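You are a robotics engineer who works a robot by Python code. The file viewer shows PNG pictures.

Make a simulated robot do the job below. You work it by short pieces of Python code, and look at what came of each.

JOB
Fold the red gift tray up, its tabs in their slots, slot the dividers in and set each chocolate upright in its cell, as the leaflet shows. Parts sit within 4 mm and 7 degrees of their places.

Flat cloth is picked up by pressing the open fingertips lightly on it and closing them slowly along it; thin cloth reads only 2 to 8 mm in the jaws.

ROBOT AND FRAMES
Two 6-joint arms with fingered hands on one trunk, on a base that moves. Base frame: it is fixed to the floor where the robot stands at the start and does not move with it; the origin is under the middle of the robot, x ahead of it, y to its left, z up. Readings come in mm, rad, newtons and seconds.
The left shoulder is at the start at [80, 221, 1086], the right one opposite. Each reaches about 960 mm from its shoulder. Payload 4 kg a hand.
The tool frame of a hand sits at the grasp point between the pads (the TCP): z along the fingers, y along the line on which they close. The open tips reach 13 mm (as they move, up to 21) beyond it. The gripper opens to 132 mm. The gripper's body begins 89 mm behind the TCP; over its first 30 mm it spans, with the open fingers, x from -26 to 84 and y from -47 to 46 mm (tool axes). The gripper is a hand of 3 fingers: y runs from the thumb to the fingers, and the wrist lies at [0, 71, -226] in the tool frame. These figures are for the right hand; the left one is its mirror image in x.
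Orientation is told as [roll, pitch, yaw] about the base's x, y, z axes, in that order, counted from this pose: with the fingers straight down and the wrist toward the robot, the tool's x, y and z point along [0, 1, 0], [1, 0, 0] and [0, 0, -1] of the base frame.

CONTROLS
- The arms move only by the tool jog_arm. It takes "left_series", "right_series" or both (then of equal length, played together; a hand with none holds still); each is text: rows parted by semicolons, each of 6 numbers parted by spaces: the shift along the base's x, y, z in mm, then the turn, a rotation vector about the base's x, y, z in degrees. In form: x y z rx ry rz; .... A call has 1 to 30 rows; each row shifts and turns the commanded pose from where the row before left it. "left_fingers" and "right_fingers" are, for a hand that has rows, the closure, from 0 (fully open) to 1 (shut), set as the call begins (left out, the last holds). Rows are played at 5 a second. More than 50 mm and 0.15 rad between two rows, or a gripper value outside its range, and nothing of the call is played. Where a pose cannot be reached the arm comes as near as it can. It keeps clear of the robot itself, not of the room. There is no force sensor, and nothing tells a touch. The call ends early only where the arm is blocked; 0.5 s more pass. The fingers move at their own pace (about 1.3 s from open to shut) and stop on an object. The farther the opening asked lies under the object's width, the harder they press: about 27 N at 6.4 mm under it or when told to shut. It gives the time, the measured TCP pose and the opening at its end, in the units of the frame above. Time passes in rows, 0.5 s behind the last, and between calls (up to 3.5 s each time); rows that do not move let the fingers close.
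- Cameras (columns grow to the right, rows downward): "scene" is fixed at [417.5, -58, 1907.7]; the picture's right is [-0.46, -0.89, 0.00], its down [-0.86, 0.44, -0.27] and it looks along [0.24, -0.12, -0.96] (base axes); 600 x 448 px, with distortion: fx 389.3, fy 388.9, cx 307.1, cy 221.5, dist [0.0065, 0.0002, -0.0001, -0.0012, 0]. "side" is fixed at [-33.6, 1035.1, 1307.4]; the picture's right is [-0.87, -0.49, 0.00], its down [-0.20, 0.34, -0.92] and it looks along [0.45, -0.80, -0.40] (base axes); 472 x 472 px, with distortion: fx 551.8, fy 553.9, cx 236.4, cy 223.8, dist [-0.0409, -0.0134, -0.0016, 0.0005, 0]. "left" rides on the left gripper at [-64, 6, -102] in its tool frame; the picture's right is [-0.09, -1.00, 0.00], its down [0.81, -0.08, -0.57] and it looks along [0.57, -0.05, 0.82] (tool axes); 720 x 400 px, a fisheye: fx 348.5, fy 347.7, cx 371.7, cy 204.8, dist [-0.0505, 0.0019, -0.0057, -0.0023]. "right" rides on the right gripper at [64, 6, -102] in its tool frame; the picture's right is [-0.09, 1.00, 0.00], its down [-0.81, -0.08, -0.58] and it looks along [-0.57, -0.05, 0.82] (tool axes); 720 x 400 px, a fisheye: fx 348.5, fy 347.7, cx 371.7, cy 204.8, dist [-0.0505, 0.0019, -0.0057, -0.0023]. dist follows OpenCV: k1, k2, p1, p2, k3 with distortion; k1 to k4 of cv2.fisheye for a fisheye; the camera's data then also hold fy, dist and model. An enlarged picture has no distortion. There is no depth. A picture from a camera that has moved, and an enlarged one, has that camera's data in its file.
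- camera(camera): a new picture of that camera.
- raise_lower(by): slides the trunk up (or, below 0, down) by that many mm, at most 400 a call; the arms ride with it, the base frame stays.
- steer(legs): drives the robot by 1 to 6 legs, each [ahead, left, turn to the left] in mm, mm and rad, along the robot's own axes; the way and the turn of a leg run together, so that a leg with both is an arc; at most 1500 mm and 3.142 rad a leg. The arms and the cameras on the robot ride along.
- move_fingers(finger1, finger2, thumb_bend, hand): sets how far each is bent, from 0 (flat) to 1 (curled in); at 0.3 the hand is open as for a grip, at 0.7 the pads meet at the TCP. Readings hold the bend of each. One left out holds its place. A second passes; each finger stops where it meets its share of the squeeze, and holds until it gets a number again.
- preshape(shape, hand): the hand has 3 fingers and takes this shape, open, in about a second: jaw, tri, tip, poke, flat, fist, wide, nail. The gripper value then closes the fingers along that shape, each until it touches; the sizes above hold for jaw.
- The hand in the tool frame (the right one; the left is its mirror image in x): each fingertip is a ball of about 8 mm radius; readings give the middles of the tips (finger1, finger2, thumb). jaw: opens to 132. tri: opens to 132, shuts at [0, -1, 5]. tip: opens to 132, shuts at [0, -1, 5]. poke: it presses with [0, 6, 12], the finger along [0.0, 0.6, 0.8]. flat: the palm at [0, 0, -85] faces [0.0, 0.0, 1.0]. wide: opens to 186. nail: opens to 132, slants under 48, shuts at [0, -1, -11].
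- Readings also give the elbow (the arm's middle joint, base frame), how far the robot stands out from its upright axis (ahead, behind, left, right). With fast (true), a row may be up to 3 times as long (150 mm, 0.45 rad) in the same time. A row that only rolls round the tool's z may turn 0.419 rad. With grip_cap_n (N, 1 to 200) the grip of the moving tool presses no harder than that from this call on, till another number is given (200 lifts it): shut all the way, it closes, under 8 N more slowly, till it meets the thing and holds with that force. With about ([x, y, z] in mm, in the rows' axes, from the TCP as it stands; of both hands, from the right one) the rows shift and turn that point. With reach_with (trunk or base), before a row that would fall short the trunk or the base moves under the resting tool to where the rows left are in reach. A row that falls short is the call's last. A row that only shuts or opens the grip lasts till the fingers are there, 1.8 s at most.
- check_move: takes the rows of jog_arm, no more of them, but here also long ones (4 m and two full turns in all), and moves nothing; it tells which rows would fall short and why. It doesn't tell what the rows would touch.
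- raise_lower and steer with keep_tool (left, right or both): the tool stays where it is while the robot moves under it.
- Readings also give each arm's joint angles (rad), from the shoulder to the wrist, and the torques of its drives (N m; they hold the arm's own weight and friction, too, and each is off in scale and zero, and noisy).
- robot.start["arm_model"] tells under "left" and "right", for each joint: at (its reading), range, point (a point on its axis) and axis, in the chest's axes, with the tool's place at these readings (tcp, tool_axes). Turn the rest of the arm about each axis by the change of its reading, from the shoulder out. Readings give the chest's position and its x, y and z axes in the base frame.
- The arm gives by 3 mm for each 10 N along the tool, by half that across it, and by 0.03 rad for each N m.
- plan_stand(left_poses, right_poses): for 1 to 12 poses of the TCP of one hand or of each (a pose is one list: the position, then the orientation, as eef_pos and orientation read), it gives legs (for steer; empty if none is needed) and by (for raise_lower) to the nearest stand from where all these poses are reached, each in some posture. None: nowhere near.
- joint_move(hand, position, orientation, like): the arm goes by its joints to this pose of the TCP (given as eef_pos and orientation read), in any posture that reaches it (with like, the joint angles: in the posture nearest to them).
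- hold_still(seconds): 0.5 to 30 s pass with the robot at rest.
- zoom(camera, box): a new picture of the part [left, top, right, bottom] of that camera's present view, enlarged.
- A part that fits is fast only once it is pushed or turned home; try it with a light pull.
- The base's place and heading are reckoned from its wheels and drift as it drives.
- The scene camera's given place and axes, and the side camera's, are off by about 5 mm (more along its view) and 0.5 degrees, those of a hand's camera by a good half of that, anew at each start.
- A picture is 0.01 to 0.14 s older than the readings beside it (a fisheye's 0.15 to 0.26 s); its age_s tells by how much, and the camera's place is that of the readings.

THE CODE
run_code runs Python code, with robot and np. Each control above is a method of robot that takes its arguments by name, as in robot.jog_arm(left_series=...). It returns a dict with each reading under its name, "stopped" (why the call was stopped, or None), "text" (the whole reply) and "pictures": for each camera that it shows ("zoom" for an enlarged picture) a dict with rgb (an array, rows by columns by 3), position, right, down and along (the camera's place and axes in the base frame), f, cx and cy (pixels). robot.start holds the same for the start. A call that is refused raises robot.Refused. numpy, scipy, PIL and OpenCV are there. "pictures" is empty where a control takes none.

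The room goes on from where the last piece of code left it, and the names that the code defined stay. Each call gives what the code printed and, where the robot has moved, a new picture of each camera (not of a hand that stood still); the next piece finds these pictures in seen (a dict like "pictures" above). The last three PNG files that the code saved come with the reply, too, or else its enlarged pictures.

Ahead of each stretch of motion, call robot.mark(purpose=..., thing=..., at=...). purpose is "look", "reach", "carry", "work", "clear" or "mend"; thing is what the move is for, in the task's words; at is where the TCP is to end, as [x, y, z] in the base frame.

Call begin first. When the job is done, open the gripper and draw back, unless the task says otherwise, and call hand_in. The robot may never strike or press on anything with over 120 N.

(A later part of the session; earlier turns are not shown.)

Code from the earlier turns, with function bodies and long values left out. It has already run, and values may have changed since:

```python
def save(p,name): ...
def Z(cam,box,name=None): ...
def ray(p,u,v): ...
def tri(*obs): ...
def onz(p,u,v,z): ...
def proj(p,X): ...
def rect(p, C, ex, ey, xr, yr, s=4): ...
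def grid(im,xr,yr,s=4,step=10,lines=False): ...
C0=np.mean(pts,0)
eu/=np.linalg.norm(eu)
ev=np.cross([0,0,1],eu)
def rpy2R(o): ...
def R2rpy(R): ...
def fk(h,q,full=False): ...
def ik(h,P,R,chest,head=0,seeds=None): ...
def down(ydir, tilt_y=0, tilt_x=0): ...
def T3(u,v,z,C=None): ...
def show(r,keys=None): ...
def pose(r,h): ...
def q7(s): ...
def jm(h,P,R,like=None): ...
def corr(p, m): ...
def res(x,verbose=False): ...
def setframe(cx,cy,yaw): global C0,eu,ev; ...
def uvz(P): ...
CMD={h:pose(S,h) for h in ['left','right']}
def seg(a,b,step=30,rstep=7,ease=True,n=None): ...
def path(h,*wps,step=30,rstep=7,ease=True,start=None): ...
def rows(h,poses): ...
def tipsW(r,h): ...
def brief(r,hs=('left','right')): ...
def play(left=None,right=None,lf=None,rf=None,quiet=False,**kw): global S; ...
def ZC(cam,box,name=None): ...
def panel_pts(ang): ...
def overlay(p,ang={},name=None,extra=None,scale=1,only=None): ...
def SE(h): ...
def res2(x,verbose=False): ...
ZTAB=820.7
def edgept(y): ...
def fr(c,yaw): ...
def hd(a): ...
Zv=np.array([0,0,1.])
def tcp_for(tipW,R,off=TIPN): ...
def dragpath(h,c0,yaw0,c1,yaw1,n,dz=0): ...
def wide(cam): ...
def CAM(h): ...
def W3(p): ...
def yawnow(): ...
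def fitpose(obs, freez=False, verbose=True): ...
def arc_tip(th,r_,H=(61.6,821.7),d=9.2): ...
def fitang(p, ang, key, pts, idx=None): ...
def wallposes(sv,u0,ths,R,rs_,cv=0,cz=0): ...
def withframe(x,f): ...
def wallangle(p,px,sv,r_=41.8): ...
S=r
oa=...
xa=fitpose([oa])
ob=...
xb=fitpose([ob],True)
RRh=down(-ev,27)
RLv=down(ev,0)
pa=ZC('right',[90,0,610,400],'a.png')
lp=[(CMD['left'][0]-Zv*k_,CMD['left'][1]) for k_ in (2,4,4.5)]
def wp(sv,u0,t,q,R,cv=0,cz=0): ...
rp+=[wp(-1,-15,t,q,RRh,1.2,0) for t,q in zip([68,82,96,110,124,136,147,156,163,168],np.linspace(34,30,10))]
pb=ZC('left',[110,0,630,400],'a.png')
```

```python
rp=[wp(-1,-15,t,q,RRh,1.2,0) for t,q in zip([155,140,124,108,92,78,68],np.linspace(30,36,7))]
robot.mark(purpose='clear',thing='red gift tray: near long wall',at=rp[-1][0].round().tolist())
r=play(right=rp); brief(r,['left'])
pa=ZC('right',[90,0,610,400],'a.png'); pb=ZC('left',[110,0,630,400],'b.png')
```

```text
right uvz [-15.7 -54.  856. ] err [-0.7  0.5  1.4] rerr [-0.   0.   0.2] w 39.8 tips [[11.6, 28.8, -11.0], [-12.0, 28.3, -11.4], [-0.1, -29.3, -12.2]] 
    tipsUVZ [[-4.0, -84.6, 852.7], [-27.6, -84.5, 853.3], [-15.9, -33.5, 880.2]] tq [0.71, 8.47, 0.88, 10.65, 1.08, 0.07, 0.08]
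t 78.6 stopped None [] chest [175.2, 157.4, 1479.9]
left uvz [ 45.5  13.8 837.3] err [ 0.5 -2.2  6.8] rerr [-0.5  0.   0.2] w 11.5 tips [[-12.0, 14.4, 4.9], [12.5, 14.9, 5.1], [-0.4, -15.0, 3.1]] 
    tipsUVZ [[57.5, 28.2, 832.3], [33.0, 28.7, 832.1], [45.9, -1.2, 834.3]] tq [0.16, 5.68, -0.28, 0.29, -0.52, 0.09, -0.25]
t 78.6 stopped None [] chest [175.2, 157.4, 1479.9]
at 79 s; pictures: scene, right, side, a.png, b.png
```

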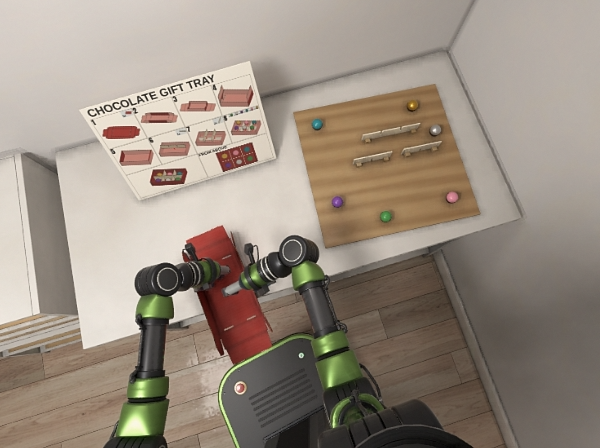

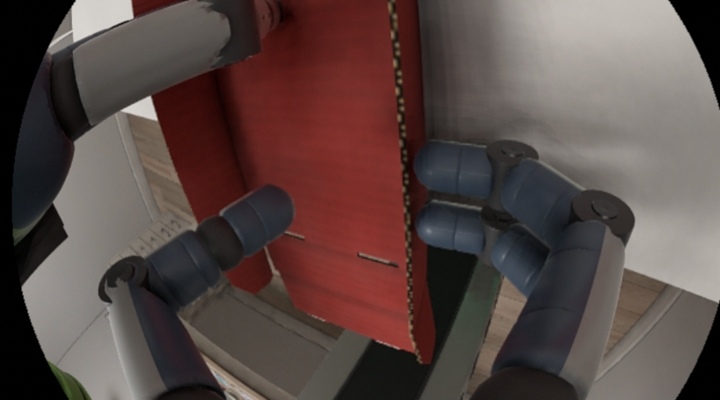

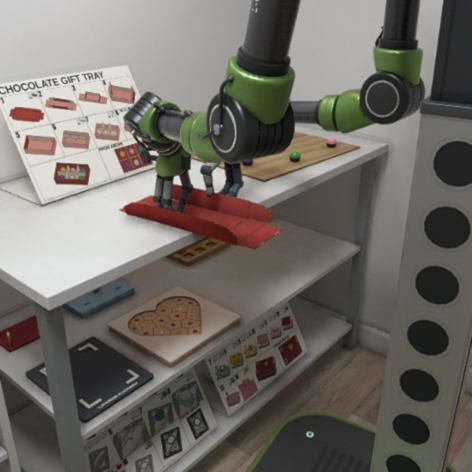

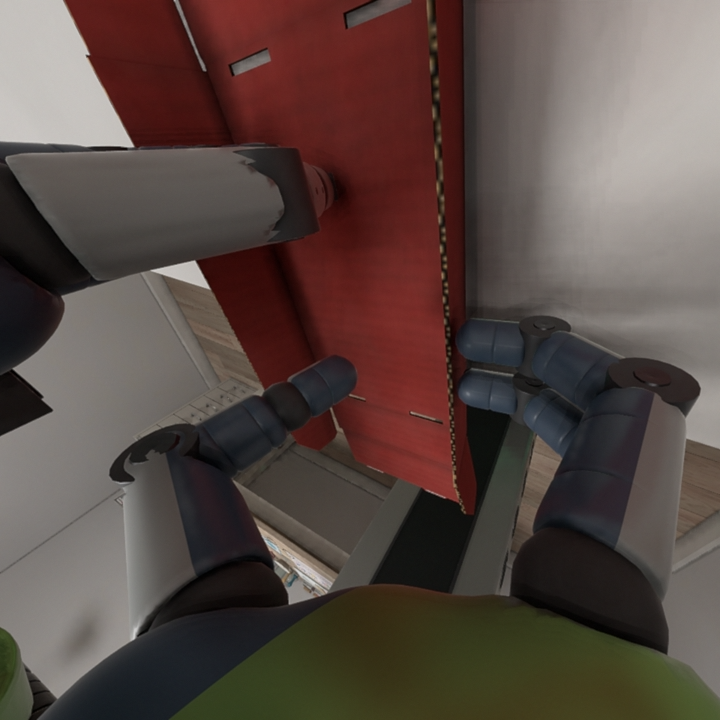

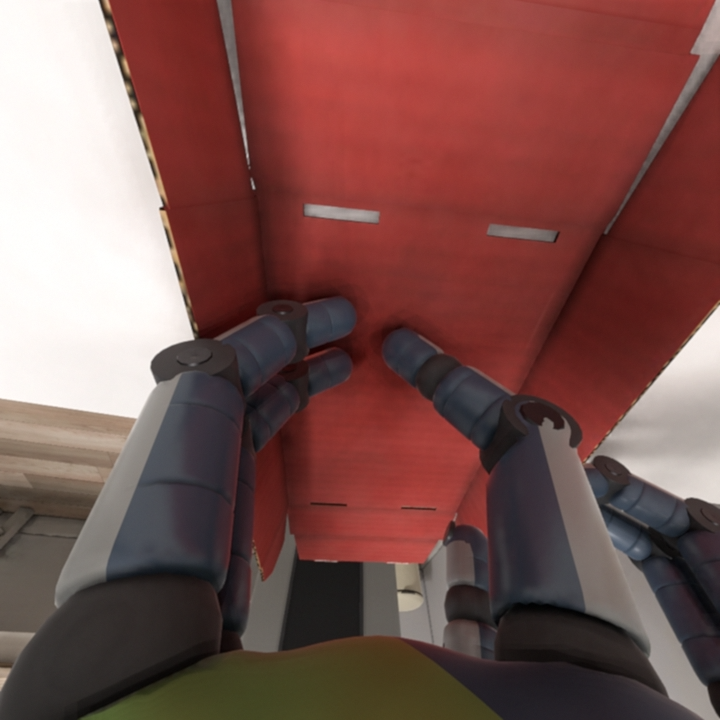

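```python
oa=(pa,[(91,45,231,71),(91,19.5,270,55),(91,-19.5,346,21),(-91,19.5,363,399),(-91,-19.5,410,413),(-91,-45,442,422)])
xa=fitpose([oa],True)
ob=(pb,[(91,45,304,210),(91,19.5,379,217),(91,-19.5,488,230),(91,-45,557,236),(137.5,-61.6,699,56),(-91,45,311,504),(-91,19.5,347,505),(-91,-19.5,401,507),(-91,-45,436,509)])
xb=fitpose([ob],True)
print(withframe(xa,lambda:[wallangle(pa,q,-1) for q in [(434,60),(443,230),(451,400)]]))
print(withframe(xb,lambda:[wallangle(pb,q,1) for q in [(168,225),(187,305)]]))
setframe(*((xa+xb)/2)[:3])
withframe(xb,lambda:overlay(pb,{'F':80,'N':79,'eFR':-7,'eNR':-7,'eFL':-7,'eNL':-7},'a.png'));
```

```text
pose [598.58  99.63  86.85  -1.12] maxres 1.9471423502833431
pose [598.29 100.68  86.92   0.39] maxres 0.799571810928768
[(77.8, 67), (77.5, 33), (77.3, -31)]
[(79.1, 91), (78.0, 72)]
at 79 s; pictures: a.png
```

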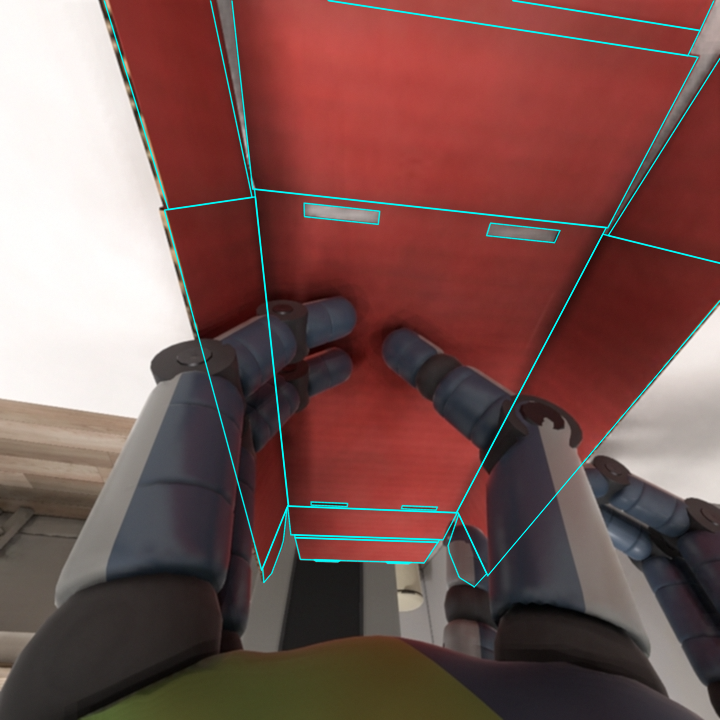

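```python
REar=down(-hd(yawnow()-10),0,-18)
print('tool x',uvz(C0+100*REar[:,0])-[0,0,822.5],'z',uvz(C0+100*REar[:,2])-[0,0,822.5])
OFFE=np.array([6,0,5.])
def earpose(su,a,z,R,off=OFFE): return (tcp_for(T3(su*(94.2-a),0,821.7+z),R,off),R)
hv=earpose(-1,-34,72,REar)
print([s_ for s_ in ik('right',*earpose(-1,-34,20,REar),np.array(S['chest position']),-0.007)])
robot.mark(purpose='reach',thing='red gift tray: near ears',at=earpose(-1,-34,20,REar)[0].round().tolist())
P,R=CMD['right']
rp=path('right',(P+Zv*35-eu*12,R,14),(hv[0],hv[1],24),ease=False)
r=play(right=rp,quiet=True)
r=robot.preshape(shape='wide',hand='right'); S=r; brief(r,['right'])
pa=ZC('right',[20,0,700,400]); overlay(pa,{'F':79,'N':78,'eFR':-7,'eNR':-7,'eFL':-7,'eNL':-7},'a.png');
```

```text
tool x [ 93.66 -16.51  30.9 ] z [ 30.43  -5.37 -95.11]
[array([-0.76, -0.54,  1.99,  0.25, -0.72,  2.32])]
right uvz [-134.3    3.   896.2] err [ 1.   1.8 -0.4] rerr [ 0.2  0.2 -0.1] w 183.1 tips [[11.5, 101.2, -12.0], [-12.7, 102.6, -12.0], [0.1, -99.8, -11.4]] 
    tipsUVZ [[-144.8, -97.9, 910.9], [-167.8, -95.2, 903.5], [-120.2, 101.9, 907.3]] tq [0.33, -1.04, 1.26, 12.63, 0.17, 0.73, -0.02]
t 81.7 stopped None [] chest [174.9, 156.8, 1479.9]
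at 82 s; pictures: scene, right, side, a.png
```

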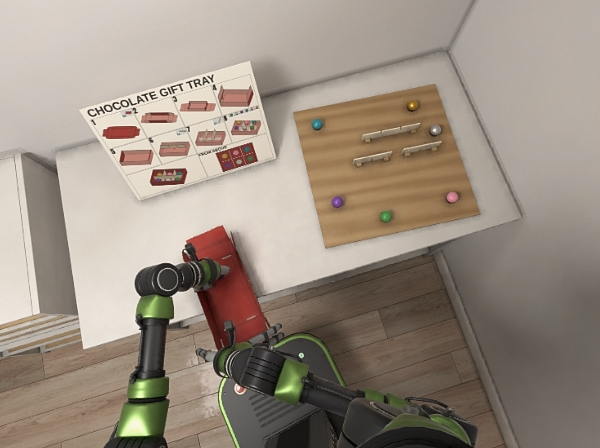

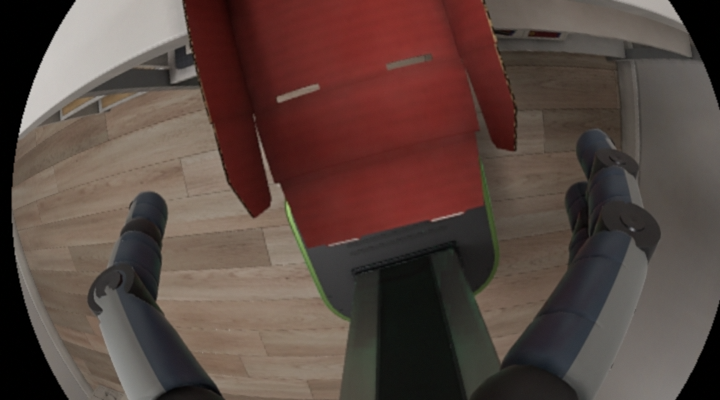

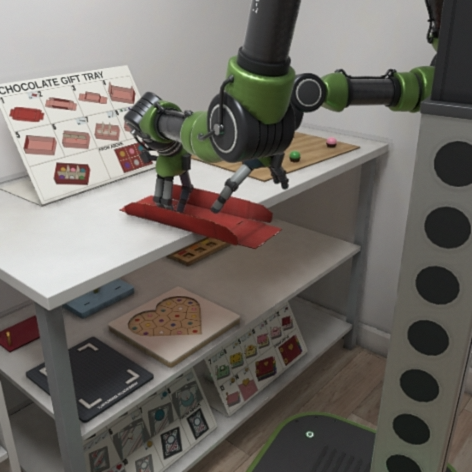

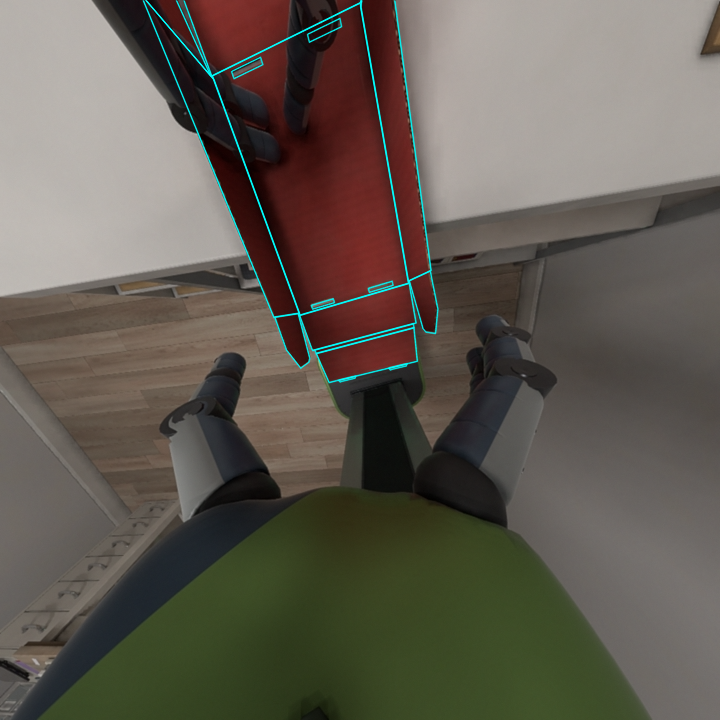

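```python
def REa(y,su=-1,t=18): return down(-hd(yawnow()-y),0,-t)
dv=-1.5*ev
def ep(a,z,y):
    P,R=earpose(-1,a,z,REa(y)); return (P+dv,R)
robot.mark(purpose='reach',thing='red gift tray: near ears',at=ep(-34,27,5)[0].round().tolist())
r=play(right=path('right',ep(-34,27,5)+(14,)),quiet=True)
robot.mark(purpose='work',thing='red gift tray: near ears',at=ep(32,25,9)[0].round().tolist())
rp=[ep(*k_) for k_ in [(-34,27,5),(-33,27,6),(-31,27,7),(-28,27,9),(-22,27,10),(-14,27,11),(-5,27,11),(5,26,11),(14,26,11)]]
r=play(right=rp,rf=0.75)
pa=ZC('right',[90,0,610,400],'a.png'); pb=ZC('left',[230,270,480,400],'b.png')
```

```text
right uvz [-86.4   1.  851.3] err [0.9 1.2 0.7] rerr [-0.   0.2  0.2] w 33.5 tips [[12.1, 28.2, 4.5], [-12.1, 9.7, 5.0], [-0.2, -30.3, 3.0]] 
    tipsUVZ [[-79.0, -29.1, 850.7], [-98.0, -6.6, 842.8], [-80.0, 30.7, 848.4]] tq [0.8, 0.38, 1.07, 12.27, 0.07, 0.64, 0.0]
t 86.5 stopped None [] chest [175.7, 156.9, 1478.0]
at 87 s; pictures: scene, right, side, a.png, b.png
```

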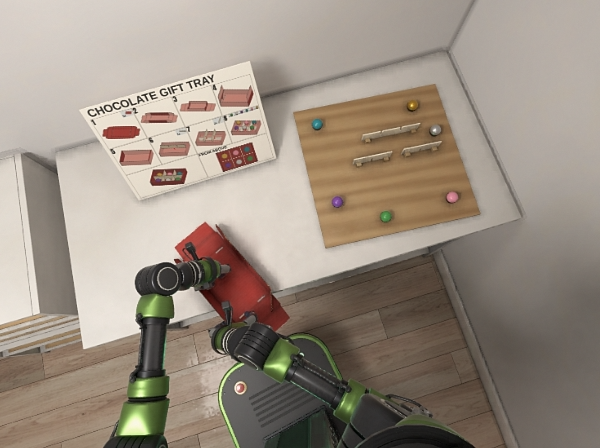

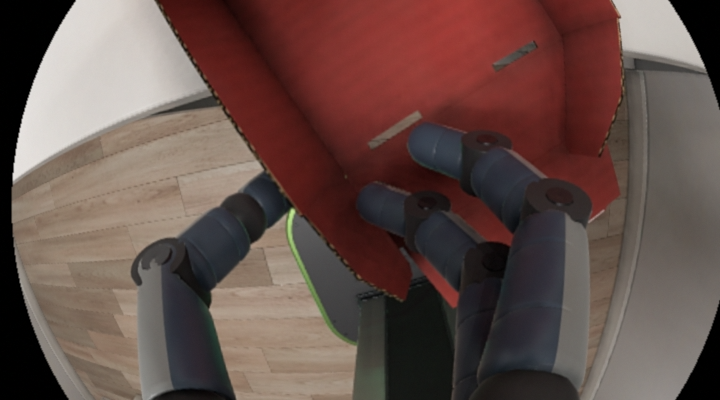

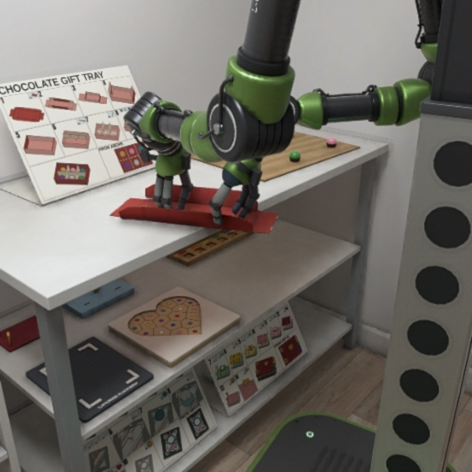

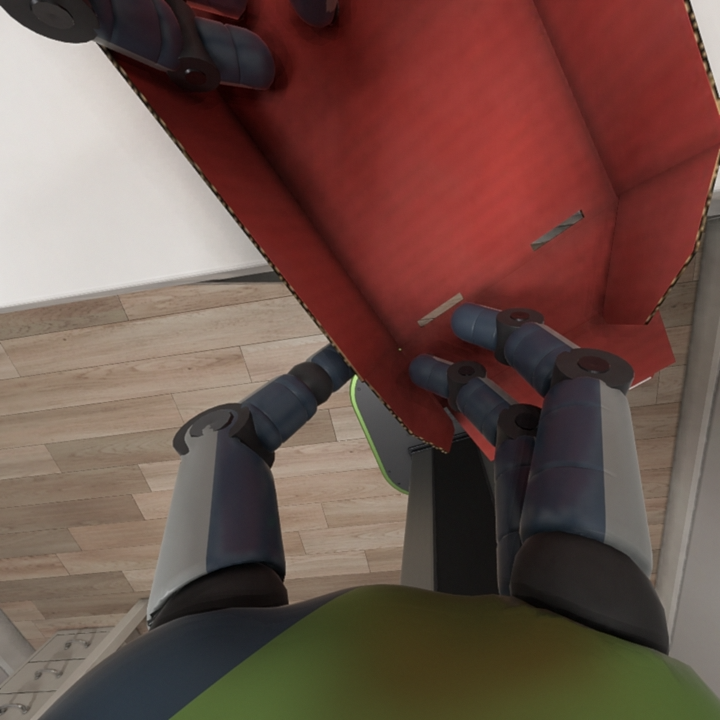

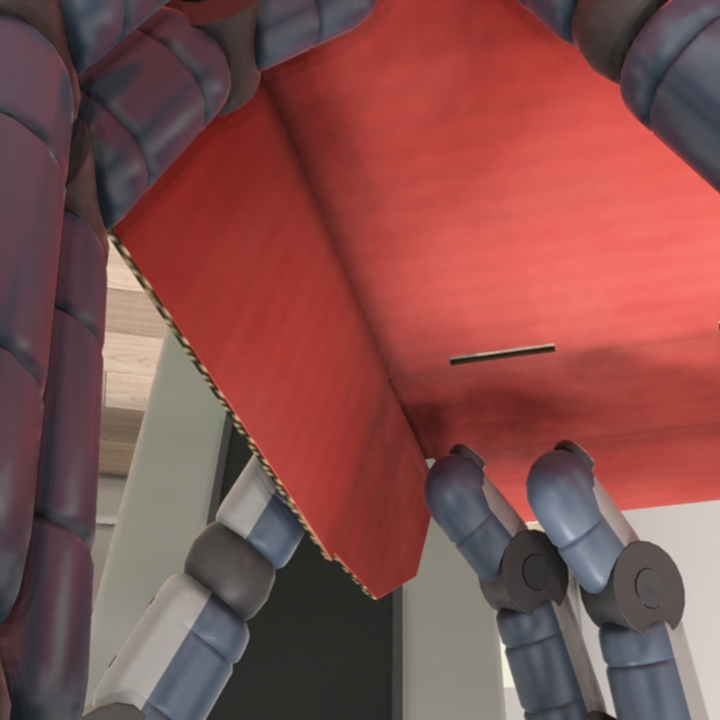

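```python
oa=(pa,[(-91,45,418,323),(-91,19.5,462,296),(-91,-19.5,533,248),(-91,-45,583,213)])
setframe(600,85,108); xa=fitpose([oa])
pb=ZC('left',[110,0,630,400],'b.png')
setframe(*xa[:3]); overlay(pa,{'F':79,'N':78,'eNL':30,'eFL':0},'a.png'); brief(S)
```

```text
pose [620.12  79.41 104.6    0.  ] maxres 1.724303046439445
left uvz [ 33.9  26.5 835.3] err [ 1.4 -4.9  4.8] rerr [-0.5 -0.4  0.5] w 11.9 tips [[-11.4, 14.0, 5.4], [12.3, 13.1, 5.1], [-0.7, -16.7, 5.1]] 
    tipsUVZ [[49.0, 36.4, 829.9], [26.1, 42.6, 830.0], [29.5, 10.3, 830.4]] tq [1.54, 1.48, -0.43, -0.87, -0.95, -1.63, 0.3]
right uvz [-97.8  52.8 851.3] err [1.2 0.8 0.7] rerr [-0.   0.2  0.2] w 33.5 tips [[12.1, 28.2, 4.5], [-12.1, 9.7, 5.0], [-0.2, -30.3, 3.0]] 
    tipsUVZ [[-99.9, 21.9, 850.7], [-111.2, 49.1, 842.8], [-82.7, 79.1, 848.4]] tq [0.8, 0.38, 1.07, 12.27, 0.07, 0.64, 0.0]
t 86.5 stopped None [] chest [175.7, 156.9, 1478.0]
at 87 s; pictures: b.png, a.png
```

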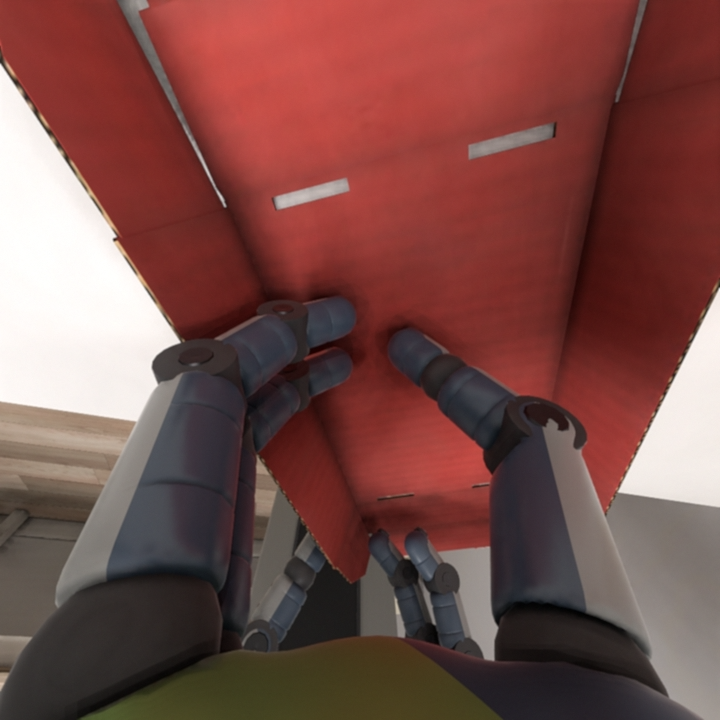

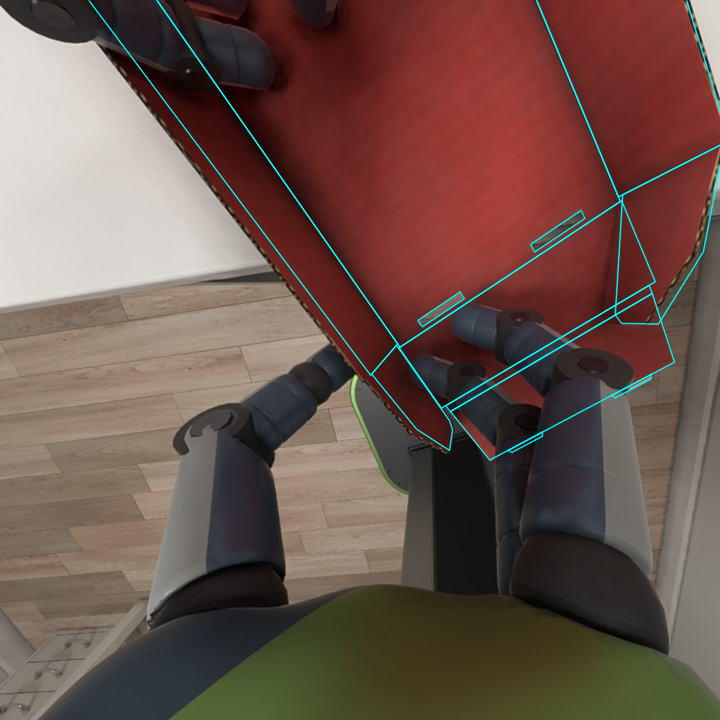

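```python
Cn=np.array([672,140,0.]); yawn=35.
cN,uN,vN=fr(Cn,yawn)
RP=down(-ev,10)
robot.mark(purpose='mend',thing='red gift tray: near long wall',at=T3(-5,-68,885).round().tolist())
P,R=CMD['right']; Pl,Rl=CMD['left']
rp=path('right',(P+Zv*14+ev*3,R,8),(P+Zv*45+ev*2,R,16),(T3(-5,-74,900),RP,24),ease=False)
lp=path('left',(Pl+Zv*14-ev*7,Rl,6),(Pl+Zv*65-ev*7,Rl,18),(np.array([625,270,935.]),down(-uN),28),ease=False)
print(len(rp),len(lp))
r=play(left=lp,right=rp,rf=0.76)
pa=ZC('right',[90,0,610,400],'a.png')
```

```text
11 12
left uvz [ 52.7 185.6 934.1] err [-0.1  2.4 -0.9] rerr [-0.1 -0.1  0.1] w 9.8 tips [[-12.2, 12.6, 4.9], [11.6, 14.2, 4.8], [-0.2, -14.4, 4.2]] 
    tipsUVZ [[59.7, 201.7, 929.2], [36.8, 194.8, 929.3], [57.9, 172.2, 929.9]] tq [-0.38, 9.51, -0.23, 7.41, 0.24, 0.34, -0.09]
right uvz [ -3.5 -74.8 901.1] err [ 1.5 -0.8  1.1] rerr [0.2 0.1 0.1] w 44.3 tips [[12.0, 30.5, 5.8], [-12.5, 30.0, 5.3], [0.6, -32.1, 3.9]] 
    tipsUVZ [[8.5, -103.8, 890.0], [-16.0, -103.4, 890.6], [-2.9, -42.6, 902.9]] tq [0.18, 14.98, 1.22, 10.89, 0.73, 0.18, 0.14]
t 89.7 stopped None [] chest [176.7, 157.6, 1479.0]
at 90 s; pictures: scene, right, left, side, a.png
```

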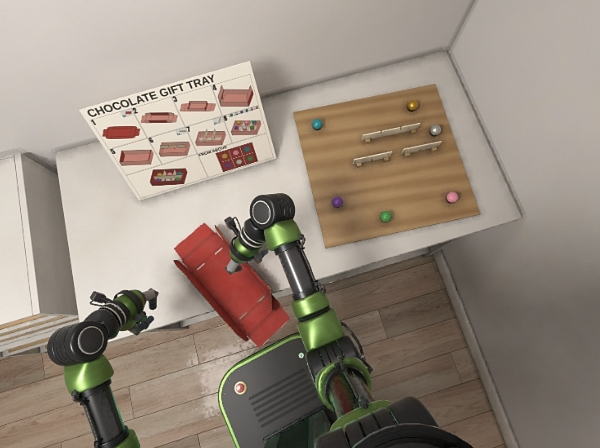

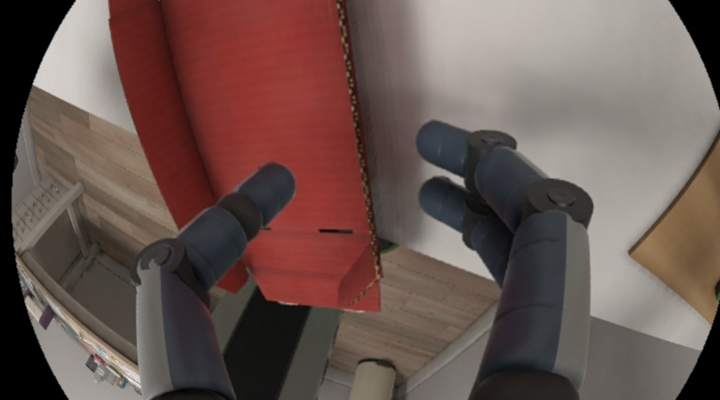

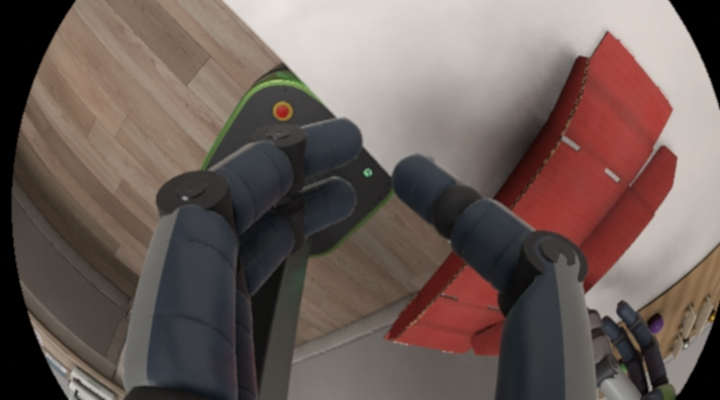

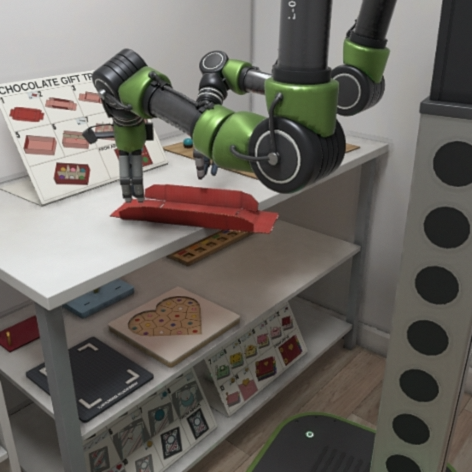

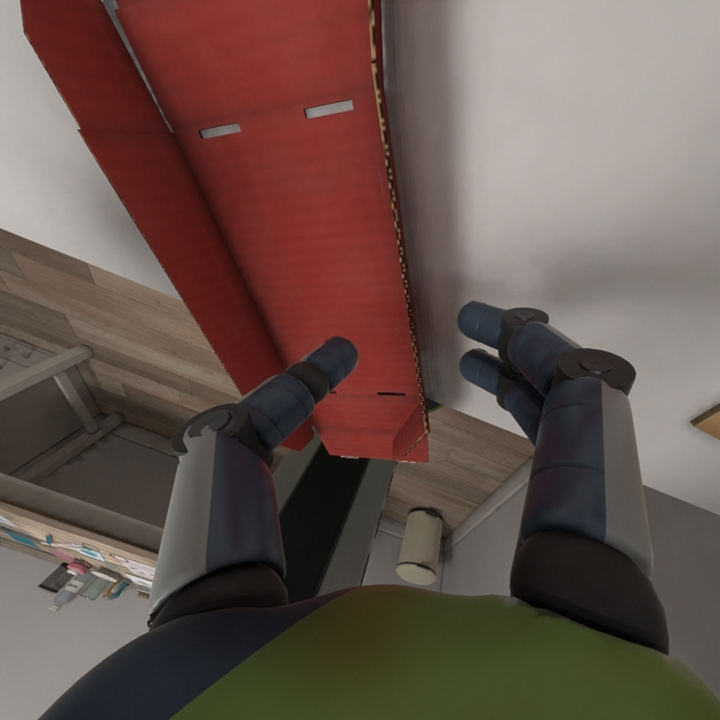

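```python
oa=(pa,[(91,45,200,135),(91,19.5,240,128),(91,-19.5,305,114),(91,-45,353,106),(-91,-19.5,377,394),(-91,-45,406,394),(-182,-55.6,429,463)])
xa=fitpose([oa],True); setframe(*xa[:3])
print([wallangle(pa,q,-1) for q in [(383,130),(405,270)]])
RP=down(-ev,10)
tg=tcp_for(T3(-5,-67.5,821.7+28),RP,np.array([0,0,5.]))
robot.mark(purpose='reach',thing='red gift tray: near long wall',at=tg.round().tolist())
r=play(right=path('right',(tg,RP,12)),quiet=True)
r=play(right=[CMD['right']],rf=1.0,grip_cap_n=12)
pa=ZC('right',[90,0,610,400],'a.png')
```

```text
pose [615.87  83.79 105.52  -0.51] maxres 0.8073727379210709
[(78.4, 76), (77.1, 23)]
right uvz [ -5.2 -68.7 855.3] err [-0.2 -0.3  0.7] rerr [-0.  -0.2  0.1] w 0.0 tips [[11.9, 5.1, 5.4], [-12.1, 7.5, 4.6], [0.2, -7.8, 3.9]] 
    tipsUVZ [[6.7, -72.8, 849.1], [-17.3, -75.3, 849.4], [-5.1, -60.3, 852.8]] tq [0.45, 14.03, 1.05, 11.36, 0.92, -0.01, 0.04]
t 93.9 stopped None [] chest [176.9, 156.9, 1477.9]
at 94 s; pictures: scene, right, side, a.png
```

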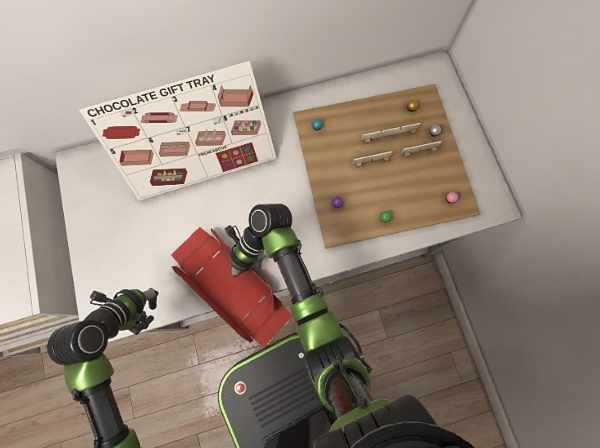

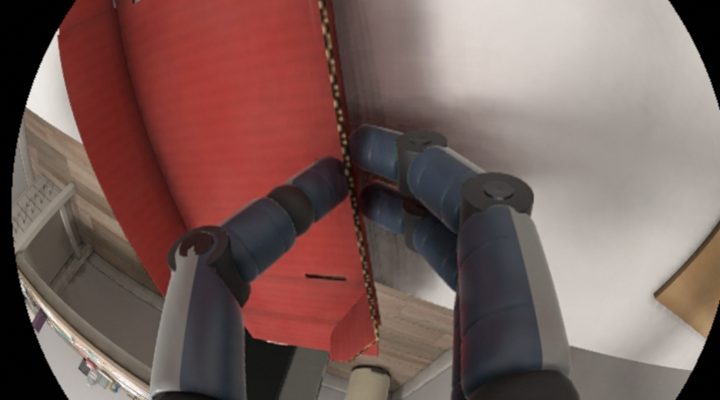

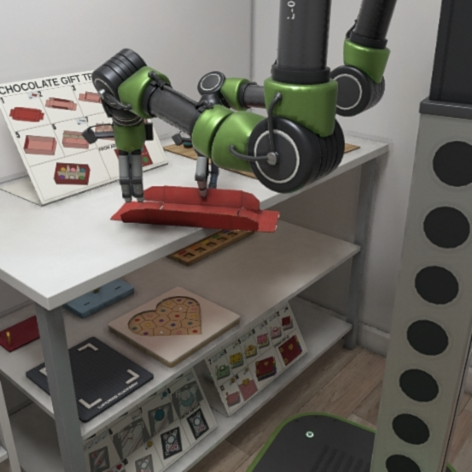

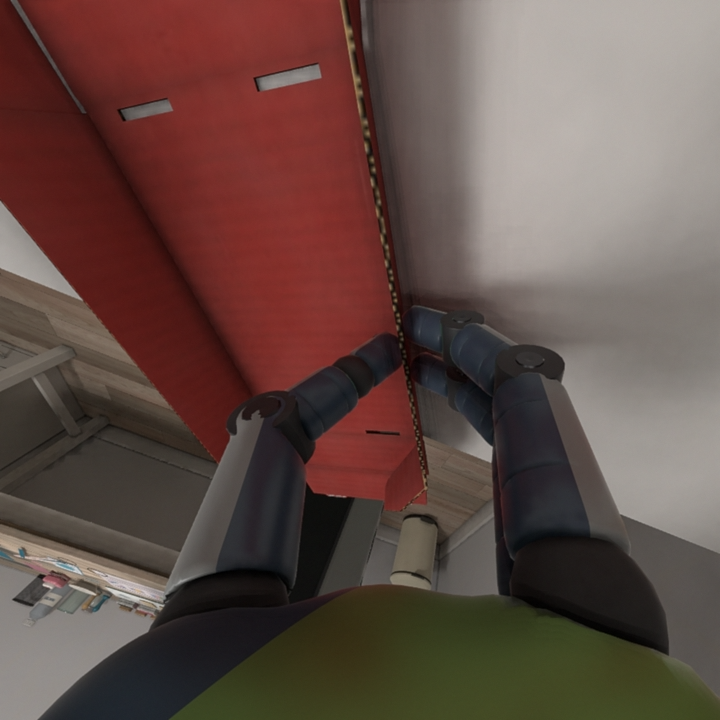

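```python
oa=(pa,[(91,45,121,116),(91,19.5,172,105),(91,-19.5,256,84),(91,-45,320,71),(-91,-19.5,367,432),(-91,-45,400,434)])
xa=fitpose([oa],True); setframe(*xa[:3])
ps=dragpath('right',C0,yawnow(),Cn,yawn,14,0.5)
print(robot.check_move(right_series=rows('right',ps))['text'])
robot.mark(purpose='carry',thing='red gift tray',at=ps[-1][0].round().tolist())
r=play(right=ps,quiet=True); setframe(Cn[0],Cn[1],yawn); brief(r)
pa=ZC('right',[90,0,610,400],'a.png'); pb=ZC('left',[300,0,700,400],'b.png')
```

```text
pose [615.23  87.41 106.51   0.24] maxres 1.0355826904668675
every row is in reach
right fingertips at the last pose, as now bent (base frame): [[613.0, 93.0, 849.0], [598.0, 111.0, 849.0], [617.0, 110.0, 853.0]]
left uvz [-134.7   38.   933.8] err [-1.2  1.9 -1.2] rerr [-0.1  0.2  0.1] w 9.8 tips [[-12.2, 12.6, 4.9], [11.6, 14.2, 4.8], [-0.2, -14.4, 4.2]] 
    tipsUVZ [[-147.3, 50.2, 928.9], [-148.8, 26.4, 929.0], [-120.3, 38.2, 929.6]] tq [0.35, 9.01, -0.27, 7.66, 0.24, 0.42, -0.08]
right uvz [ -6.2 -71.3 855. ] err [ 0.4  0.6 -0.1] rerr [-0.   0.4 -0. ] w 0.0 tips [[11.9, 5.1, 5.4], [-12.1, 7.5, 4.6], [0.2, -7.8, 3.9]] 
    tipsUVZ [[5.6, -75.7, 848.8], [-18.5, -77.7, 849.2], [-5.9, -63.0, 852.5]] tq [0.28, 7.49, 1.17, 12.27, 0.11, 0.88, 0.08]
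t 97.2 stopped None [] chest [175.8, 157.5, 1479.5]
at 97 s; pictures: scene, right, side, a.png, b.png
```

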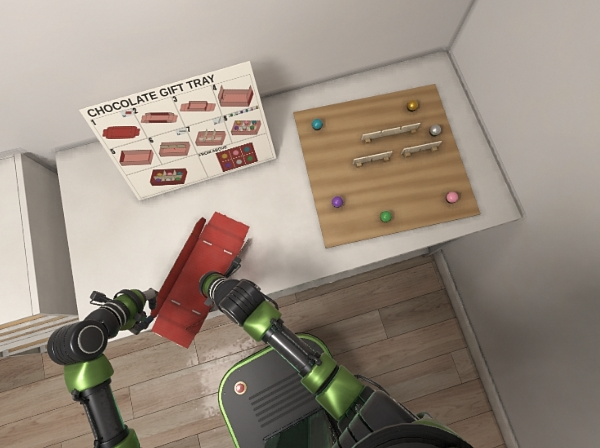

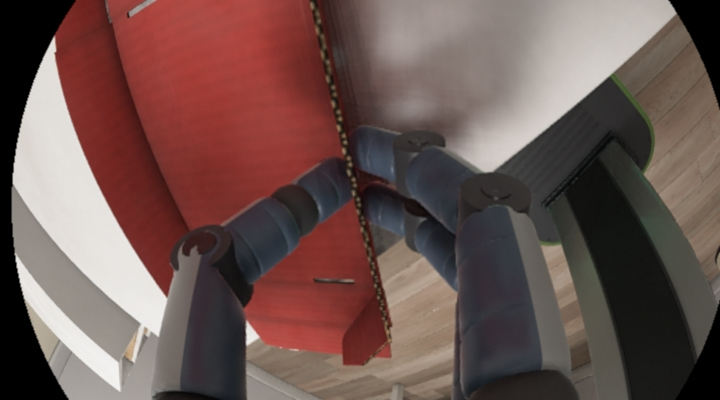

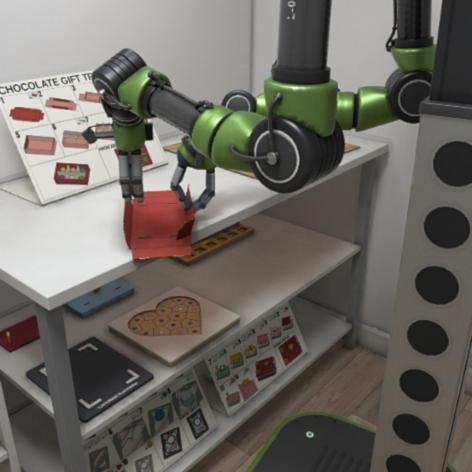

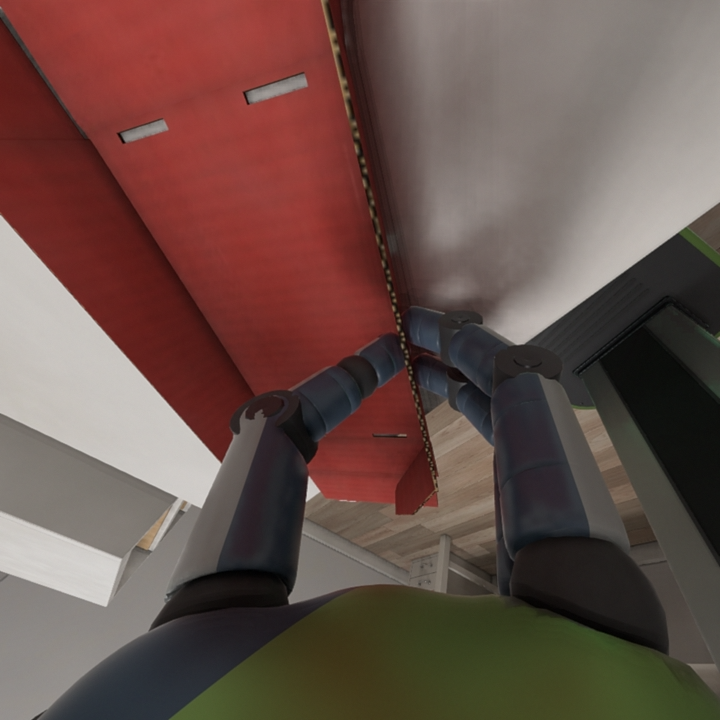

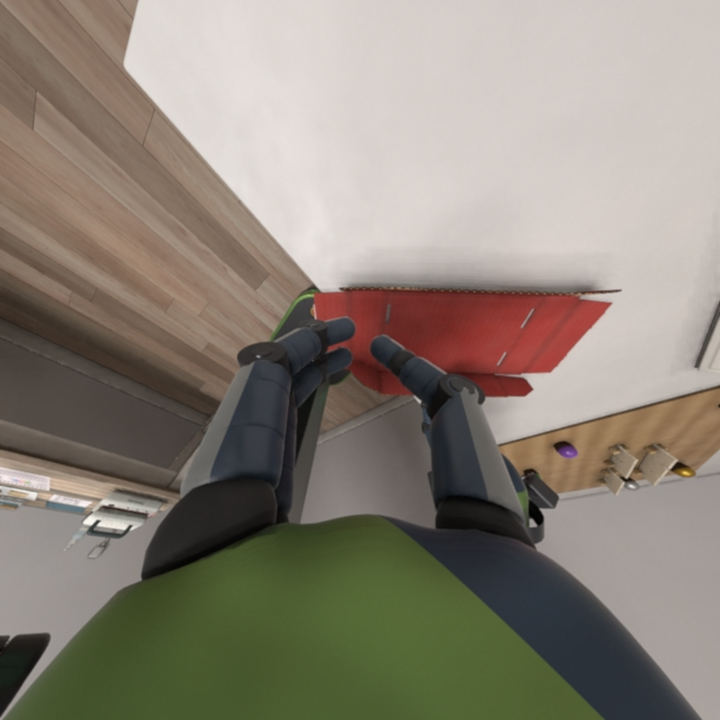

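```python
oa=(pa,[(91,45,120,138),(91,19.5,167,125),(91,-19.5,246,98),(91,-45,306,80),(-91,-19.5,373,435),(-91,-45,407,436)])
xa=fitpose([oa],True); setframe(*xa[:3])
TH=np.array([0,-60.5,4.2])
RT=down(-hd(100),-5)
def ear_pt(su,sv,b,s_=40,vh=66,d=9.5):
    b=np.radians(b); return su*(94.2+s_*np.cos(b)+d*np.sin(b)), sv*(vh-s_*np.sin(b)+d*np.cos(b))
def thp(u,v,z,R): return (tcp_for(T3(u,v,821.7+z),R,TH),R)
chest=np.array(S['chest position'])
for q in [(134,-90,20),(62,-39,20),(168,85,20),(62,39,20)]: print([s_ for s_ in ik('right',*thp(*q,RT),chest,-0.007) if s_[4]<0])
robot.mark(purpose='clear',thing='red gift tray: near long wall',at=(CMD['right'][0]+45*Zv).round().tolist())
P,R=CMD['right']
r=play(right=[(P,R),(P,R),(P+10*Zv,R),(P+28*Zv,R),(P+48*Zv,R)],rf=0.8,grip_cap_n=200,quiet=True)
robot.mark(purpose='reach',thing='red gift tray: floor panel and right ears',at=thp(134,-92,65,RT)[0].round().tolist())
rp=path('right',thp(134,-95,70,RT)+(28,),rstep=7)
RLu=down(-eu)
lp=[CMD['left']]*3+path('left',(T3(-35,0,890),RLu,18))
print(len(rp),len(lp))
r=play(left=lp,right=rp,rf=1-105/185,lf=1-85/185)
pb=ZC('left',[110,0,630,400],'b.png')
```

```text
pose [668.31 145.63  38.13   1.1 ] maxres 0.8915000906795001
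[array([ 0.13,  0.19,  1.38,  0.59, -1.75,  1.32])]
[array([-0.07,  0.17,  1.4 ,  0.61, -1.64,  1.48])]
[]
[array([-0.16,  0.37,  1.12,  0.61, -1.53,  1.51])]
13 11
left uvz [-33.3  -1.7 885.4] err [ 1.7 -1.7 -4.6] rerr [ 0.2 -0.1  0. ] w 86.0 tips [[-12.4, 50.3, 5.7], [12.6, 49.7, 6.5], [0.0, -52.1, 4.4]] 
    tipsUVZ [[-83.6, 10.7, 879.8], [-83.0, -14.3, 878.9], [18.8, -1.6, 880.9]] tq [0.2, 11.7, -0.23, 8.22, 0.11, 0.46, -0.08]
right uvz [ 187.8 -121.8  900.9] err [ 1.   1.5 -0.3] rerr [ 0.   0.2 -0.1] w 107.4 tips [[11.6, 60.9, 4.2], [-12.1, 59.4, 5.8], [-0.7, -61.2, 4.3]] 
    tipsUVZ [[247.1, -140.4, 901.9], [234.7, -160.6, 900.3], [134.1, -93.8, 891.4]] tq [0.4, 17.55, 1.14, 11.84, 0.66, 0.1, 0.03]
t 102.9 stopped None [] chest [177.7, 156.4, 1480.3]
at 103 s; pictures: scene, right, left, side, b.png
```

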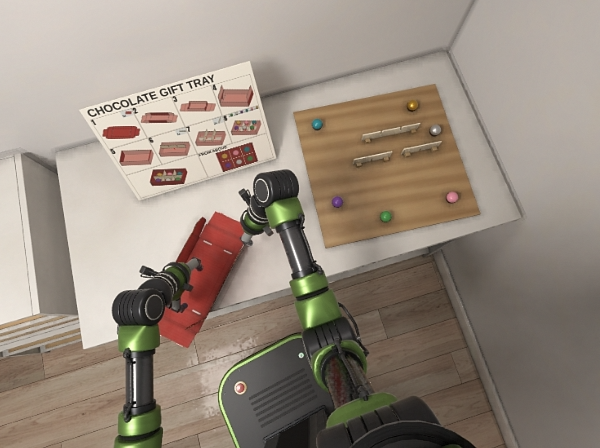

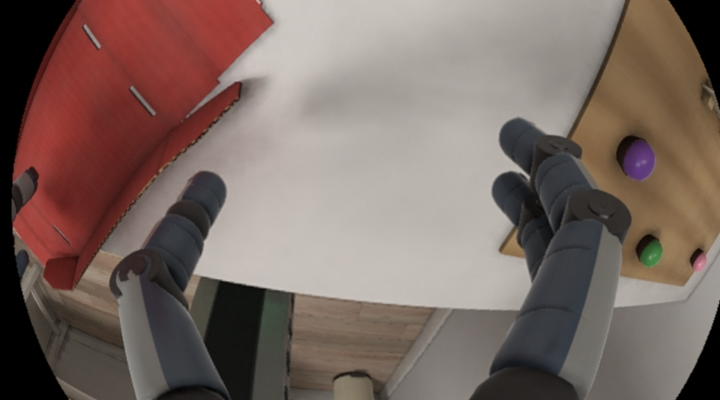

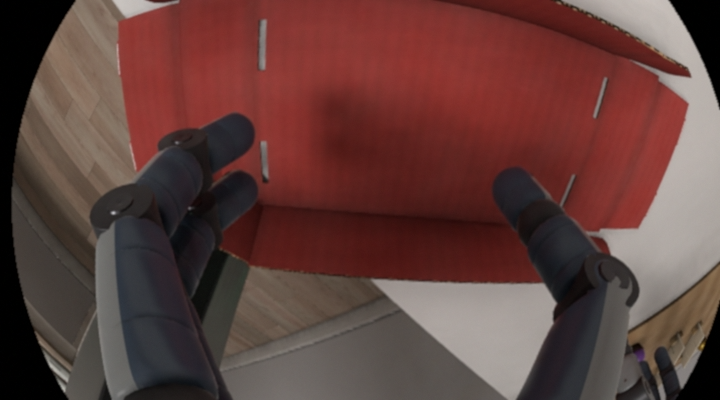

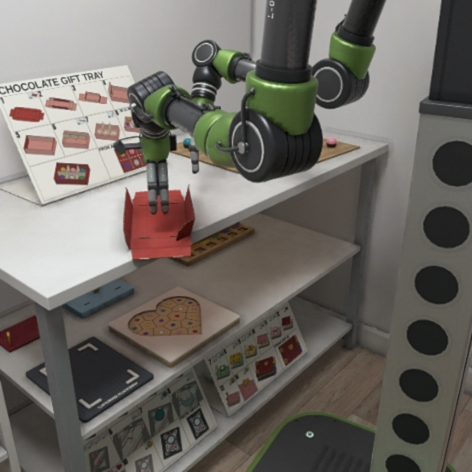

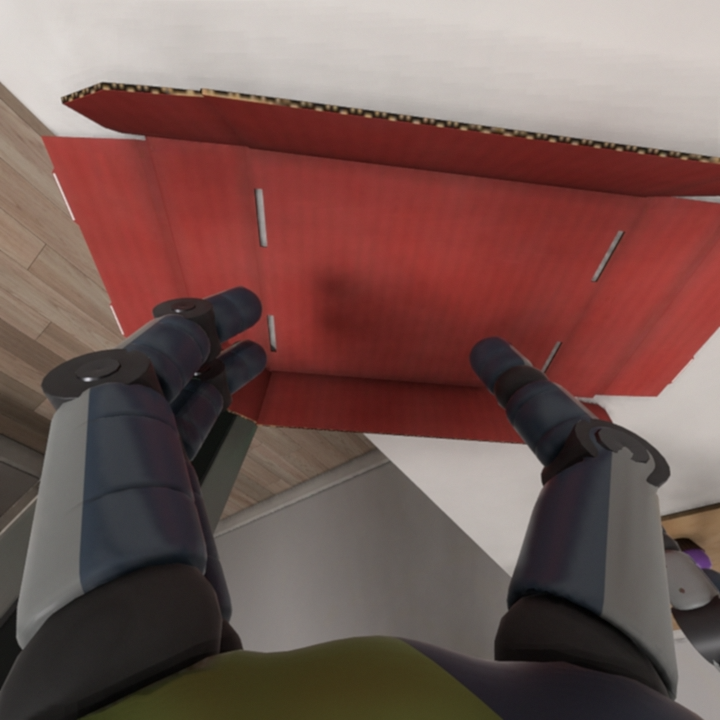

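```python
ob=(pb,[(-91,45,259,189),(-91,19.5,264,246),(-91,-19.5,271,315),(-91,-45,275,351),(91,45,622,231),(91,19.5,594,280),(91,-19.5,558,342),(-182,55.6,44,136),(182,-55.6,657,396)])
xb=fitpose([ob],True)
pa=ZC('right',[20,0,330,300],'a.png')
setframe(*xb[:3]); overlay(pa,{'F':79,'N':78,'eNL':33,'eFL':0,'eFR':-7,'eNR':-7},'a.png')
CMD['left']=(CMD['left'][0]+np.array([0,0,-3.5]),CMD['left'][1])
for a in (100,85,75):
  for q in [(168,-45,20),(168,60,20),(134,88,20),(62,39,20)]: print(a,q,[s_ for s_ in ik('right',*thp(*q,down(-hd(a),-5)),chest,-0.007,seeds=[[0,.3,1.2,.6,-1.5,1.5]])])
```

```text
pose [670.87 144.62  38.01  -0.35] maxres 2.096653545978029
100 (168, -45, 20) [array([ 0.11,  0.37,  1.13,  0.58, -1.68,  1.29])]
100 (168, 60, 20) [array([-0.01,  0.72,  0.54,  0.61, -1.41,  1.26])]
100 (134, 88, 20) [array([-0.09,  0.74,  0.5 ,  0.63, -1.35,  1.3 ])]
100 (62, 39, 20) [array([-0.15,  0.38,  1.11,  0.61, -1.52,  1.5 ])]
85 (168, -45, 20) [array([ 0.12,  0.28,  1.26,  0.61, -1.57,  1.52])]
85 (168, 60, 20) [array([-0.01,  0.56,  0.82,  0.62, -1.37,  1.54])]
85 (134, 88, 20) [array([-0.09,  0.57,  0.8 ,  0.62, -1.31,  1.6 ])]
85 (62, 39, 20) [array([-0.16,  0.29,  1.25,  0.6 , -1.41,  1.75])]
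75 (168, -45, 20) [array([ 0.12,  0.22,  1.34,  0.61, -1.49,  1.68])]
75 (168, 60, 20) [array([-0.02,  0.48,  0.95,  0.61, -1.3 ,  1.72])]
75 (134, 88, 20) [array([-0.1 ,  0.49,  0.93,  0.6 , -1.25,  1.78])]
75 (62, 39, 20) [array([-0.17,  0.23,  1.32,  0.57, -1.32,  1.92])]
at 103 s; pictures: a.png
```

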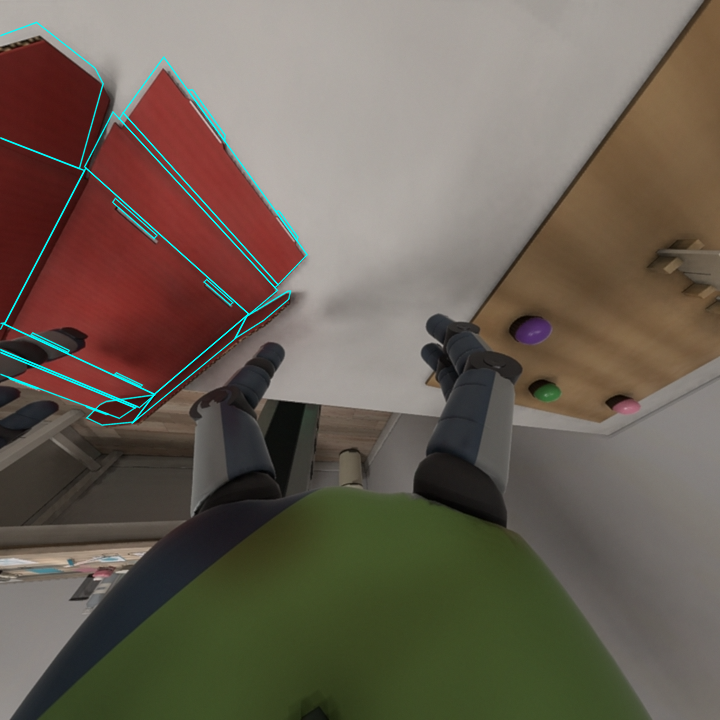

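```python
setframe(669.6,145.1,38.07)
RLu=down(-eu); RT=down(-hd(95),-5)
robot.mark(purpose='reach',thing='red gift tray: floor panel and near right ear',at=thp(134,-90,20,RT)[0].round().tolist())
lp=path('left',(T3(-35,1,842),RLu,14),(T3(-35,1,830.5),RLu,4))
rp=path('right',thp(134,-90,20,RT)+(10,))
r=play(left=lp,right=rp)
def earpath(su,sv,bs,R,s_=40,z=20): return [thp(*ear_pt(su,sv,b,s_),z,R) for b in bs]
rp=earpath(1,-1,[-5,8,24,42,60,78,96,114,130,143,152],RT)
robot.mark(purpose='work',thing='red gift tray: near right ear',at=rp[-1][0].round().tolist())
r=play(right=rp); brief(r,['left'])
pa=ZC('right',[60,40,360,330],'a.png'); pb=ZC('left',[380,60,700,330],'b.png'); pc=Z('side',[105,170,215,270],'c.png')
```

```text
left uvz [-33.7   0.6 835.7] err [ 1.3 -0.4  5.2] rerr [0.3 0.1 0.2] w 86.3 tips [[-13.0, 50.0, 4.9], [12.9, 51.1, 5.0], [0.0, -52.1, 4.4]] 
    tipsUVZ [[-83.8, 13.5, 831.1], [-84.8, -12.4, 831.0], [18.4, 0.8, 831.0]] tq [0.65, 7.29, -0.66, 4.62, -0.1, 0.26, -0.27]
right uvz [ 184.8 -121.7  851.1] err [ 0.6  1.  -0.1] rerr [-0.1  0.3  0.2] w 107.4 tips [[11.6, 60.9, 4.2], [-12.1, 59.4, 5.8], [-0.7, -61.2, 4.3]] 
    tipsUVZ [[242.3, -145.1, 852.2], [228.3, -164.3, 850.6], [133.5, -89.4, 841.4]] tq [0.21, 17.75, 1.08, 11.12, 0.62, 0.1, 0.08]
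t 104.9 stopped None [] chest [175.8, 156.7, 1480.1]
right uvz [111.8 -71.5 851.8] err [-1.8 -0.   0.6] rerr [-0.1  0.3  0.2] w 105.0 tips [[11.6, 60.9, 4.2], [-12.1, 59.4, 5.8], [0.3, -62.7, 4.0]] 
    tipsUVZ [[169.3, -94.9, 852.9], [155.3, -114.1, 851.3], [59.7, -37.7, 842.3]] tq [0.39, 17.1, 1.14, 11.07, 0.7, 0.08, 0.11]
t 107.7 stopped None [] chest [175.7, 157.1, 1480.0]
left uvz [-34.1   0.6 835.9] err [ 0.9 -0.4  5.4] rerr [0.2 0.  0.2] w 87.0 tips [[-13.0, 50.0, 4.9], [12.9, 51.1, 5.0], [0.4, -51.6, 5.1]] 
    tipsUVZ [[-84.1, 13.5, 831.2], [-85.1, -12.4, 831.0], [17.5, 0.4, 830.6]] tq [0.31, 8.15, -0.25, 4.06, -0.23, 0.16, -0.28]
t 107.7 stopped None [] chest [175.7, 157.1, 1480.0]
at 108 s; pictures: scene, right, left, side, a.png, b.png, c.png
```

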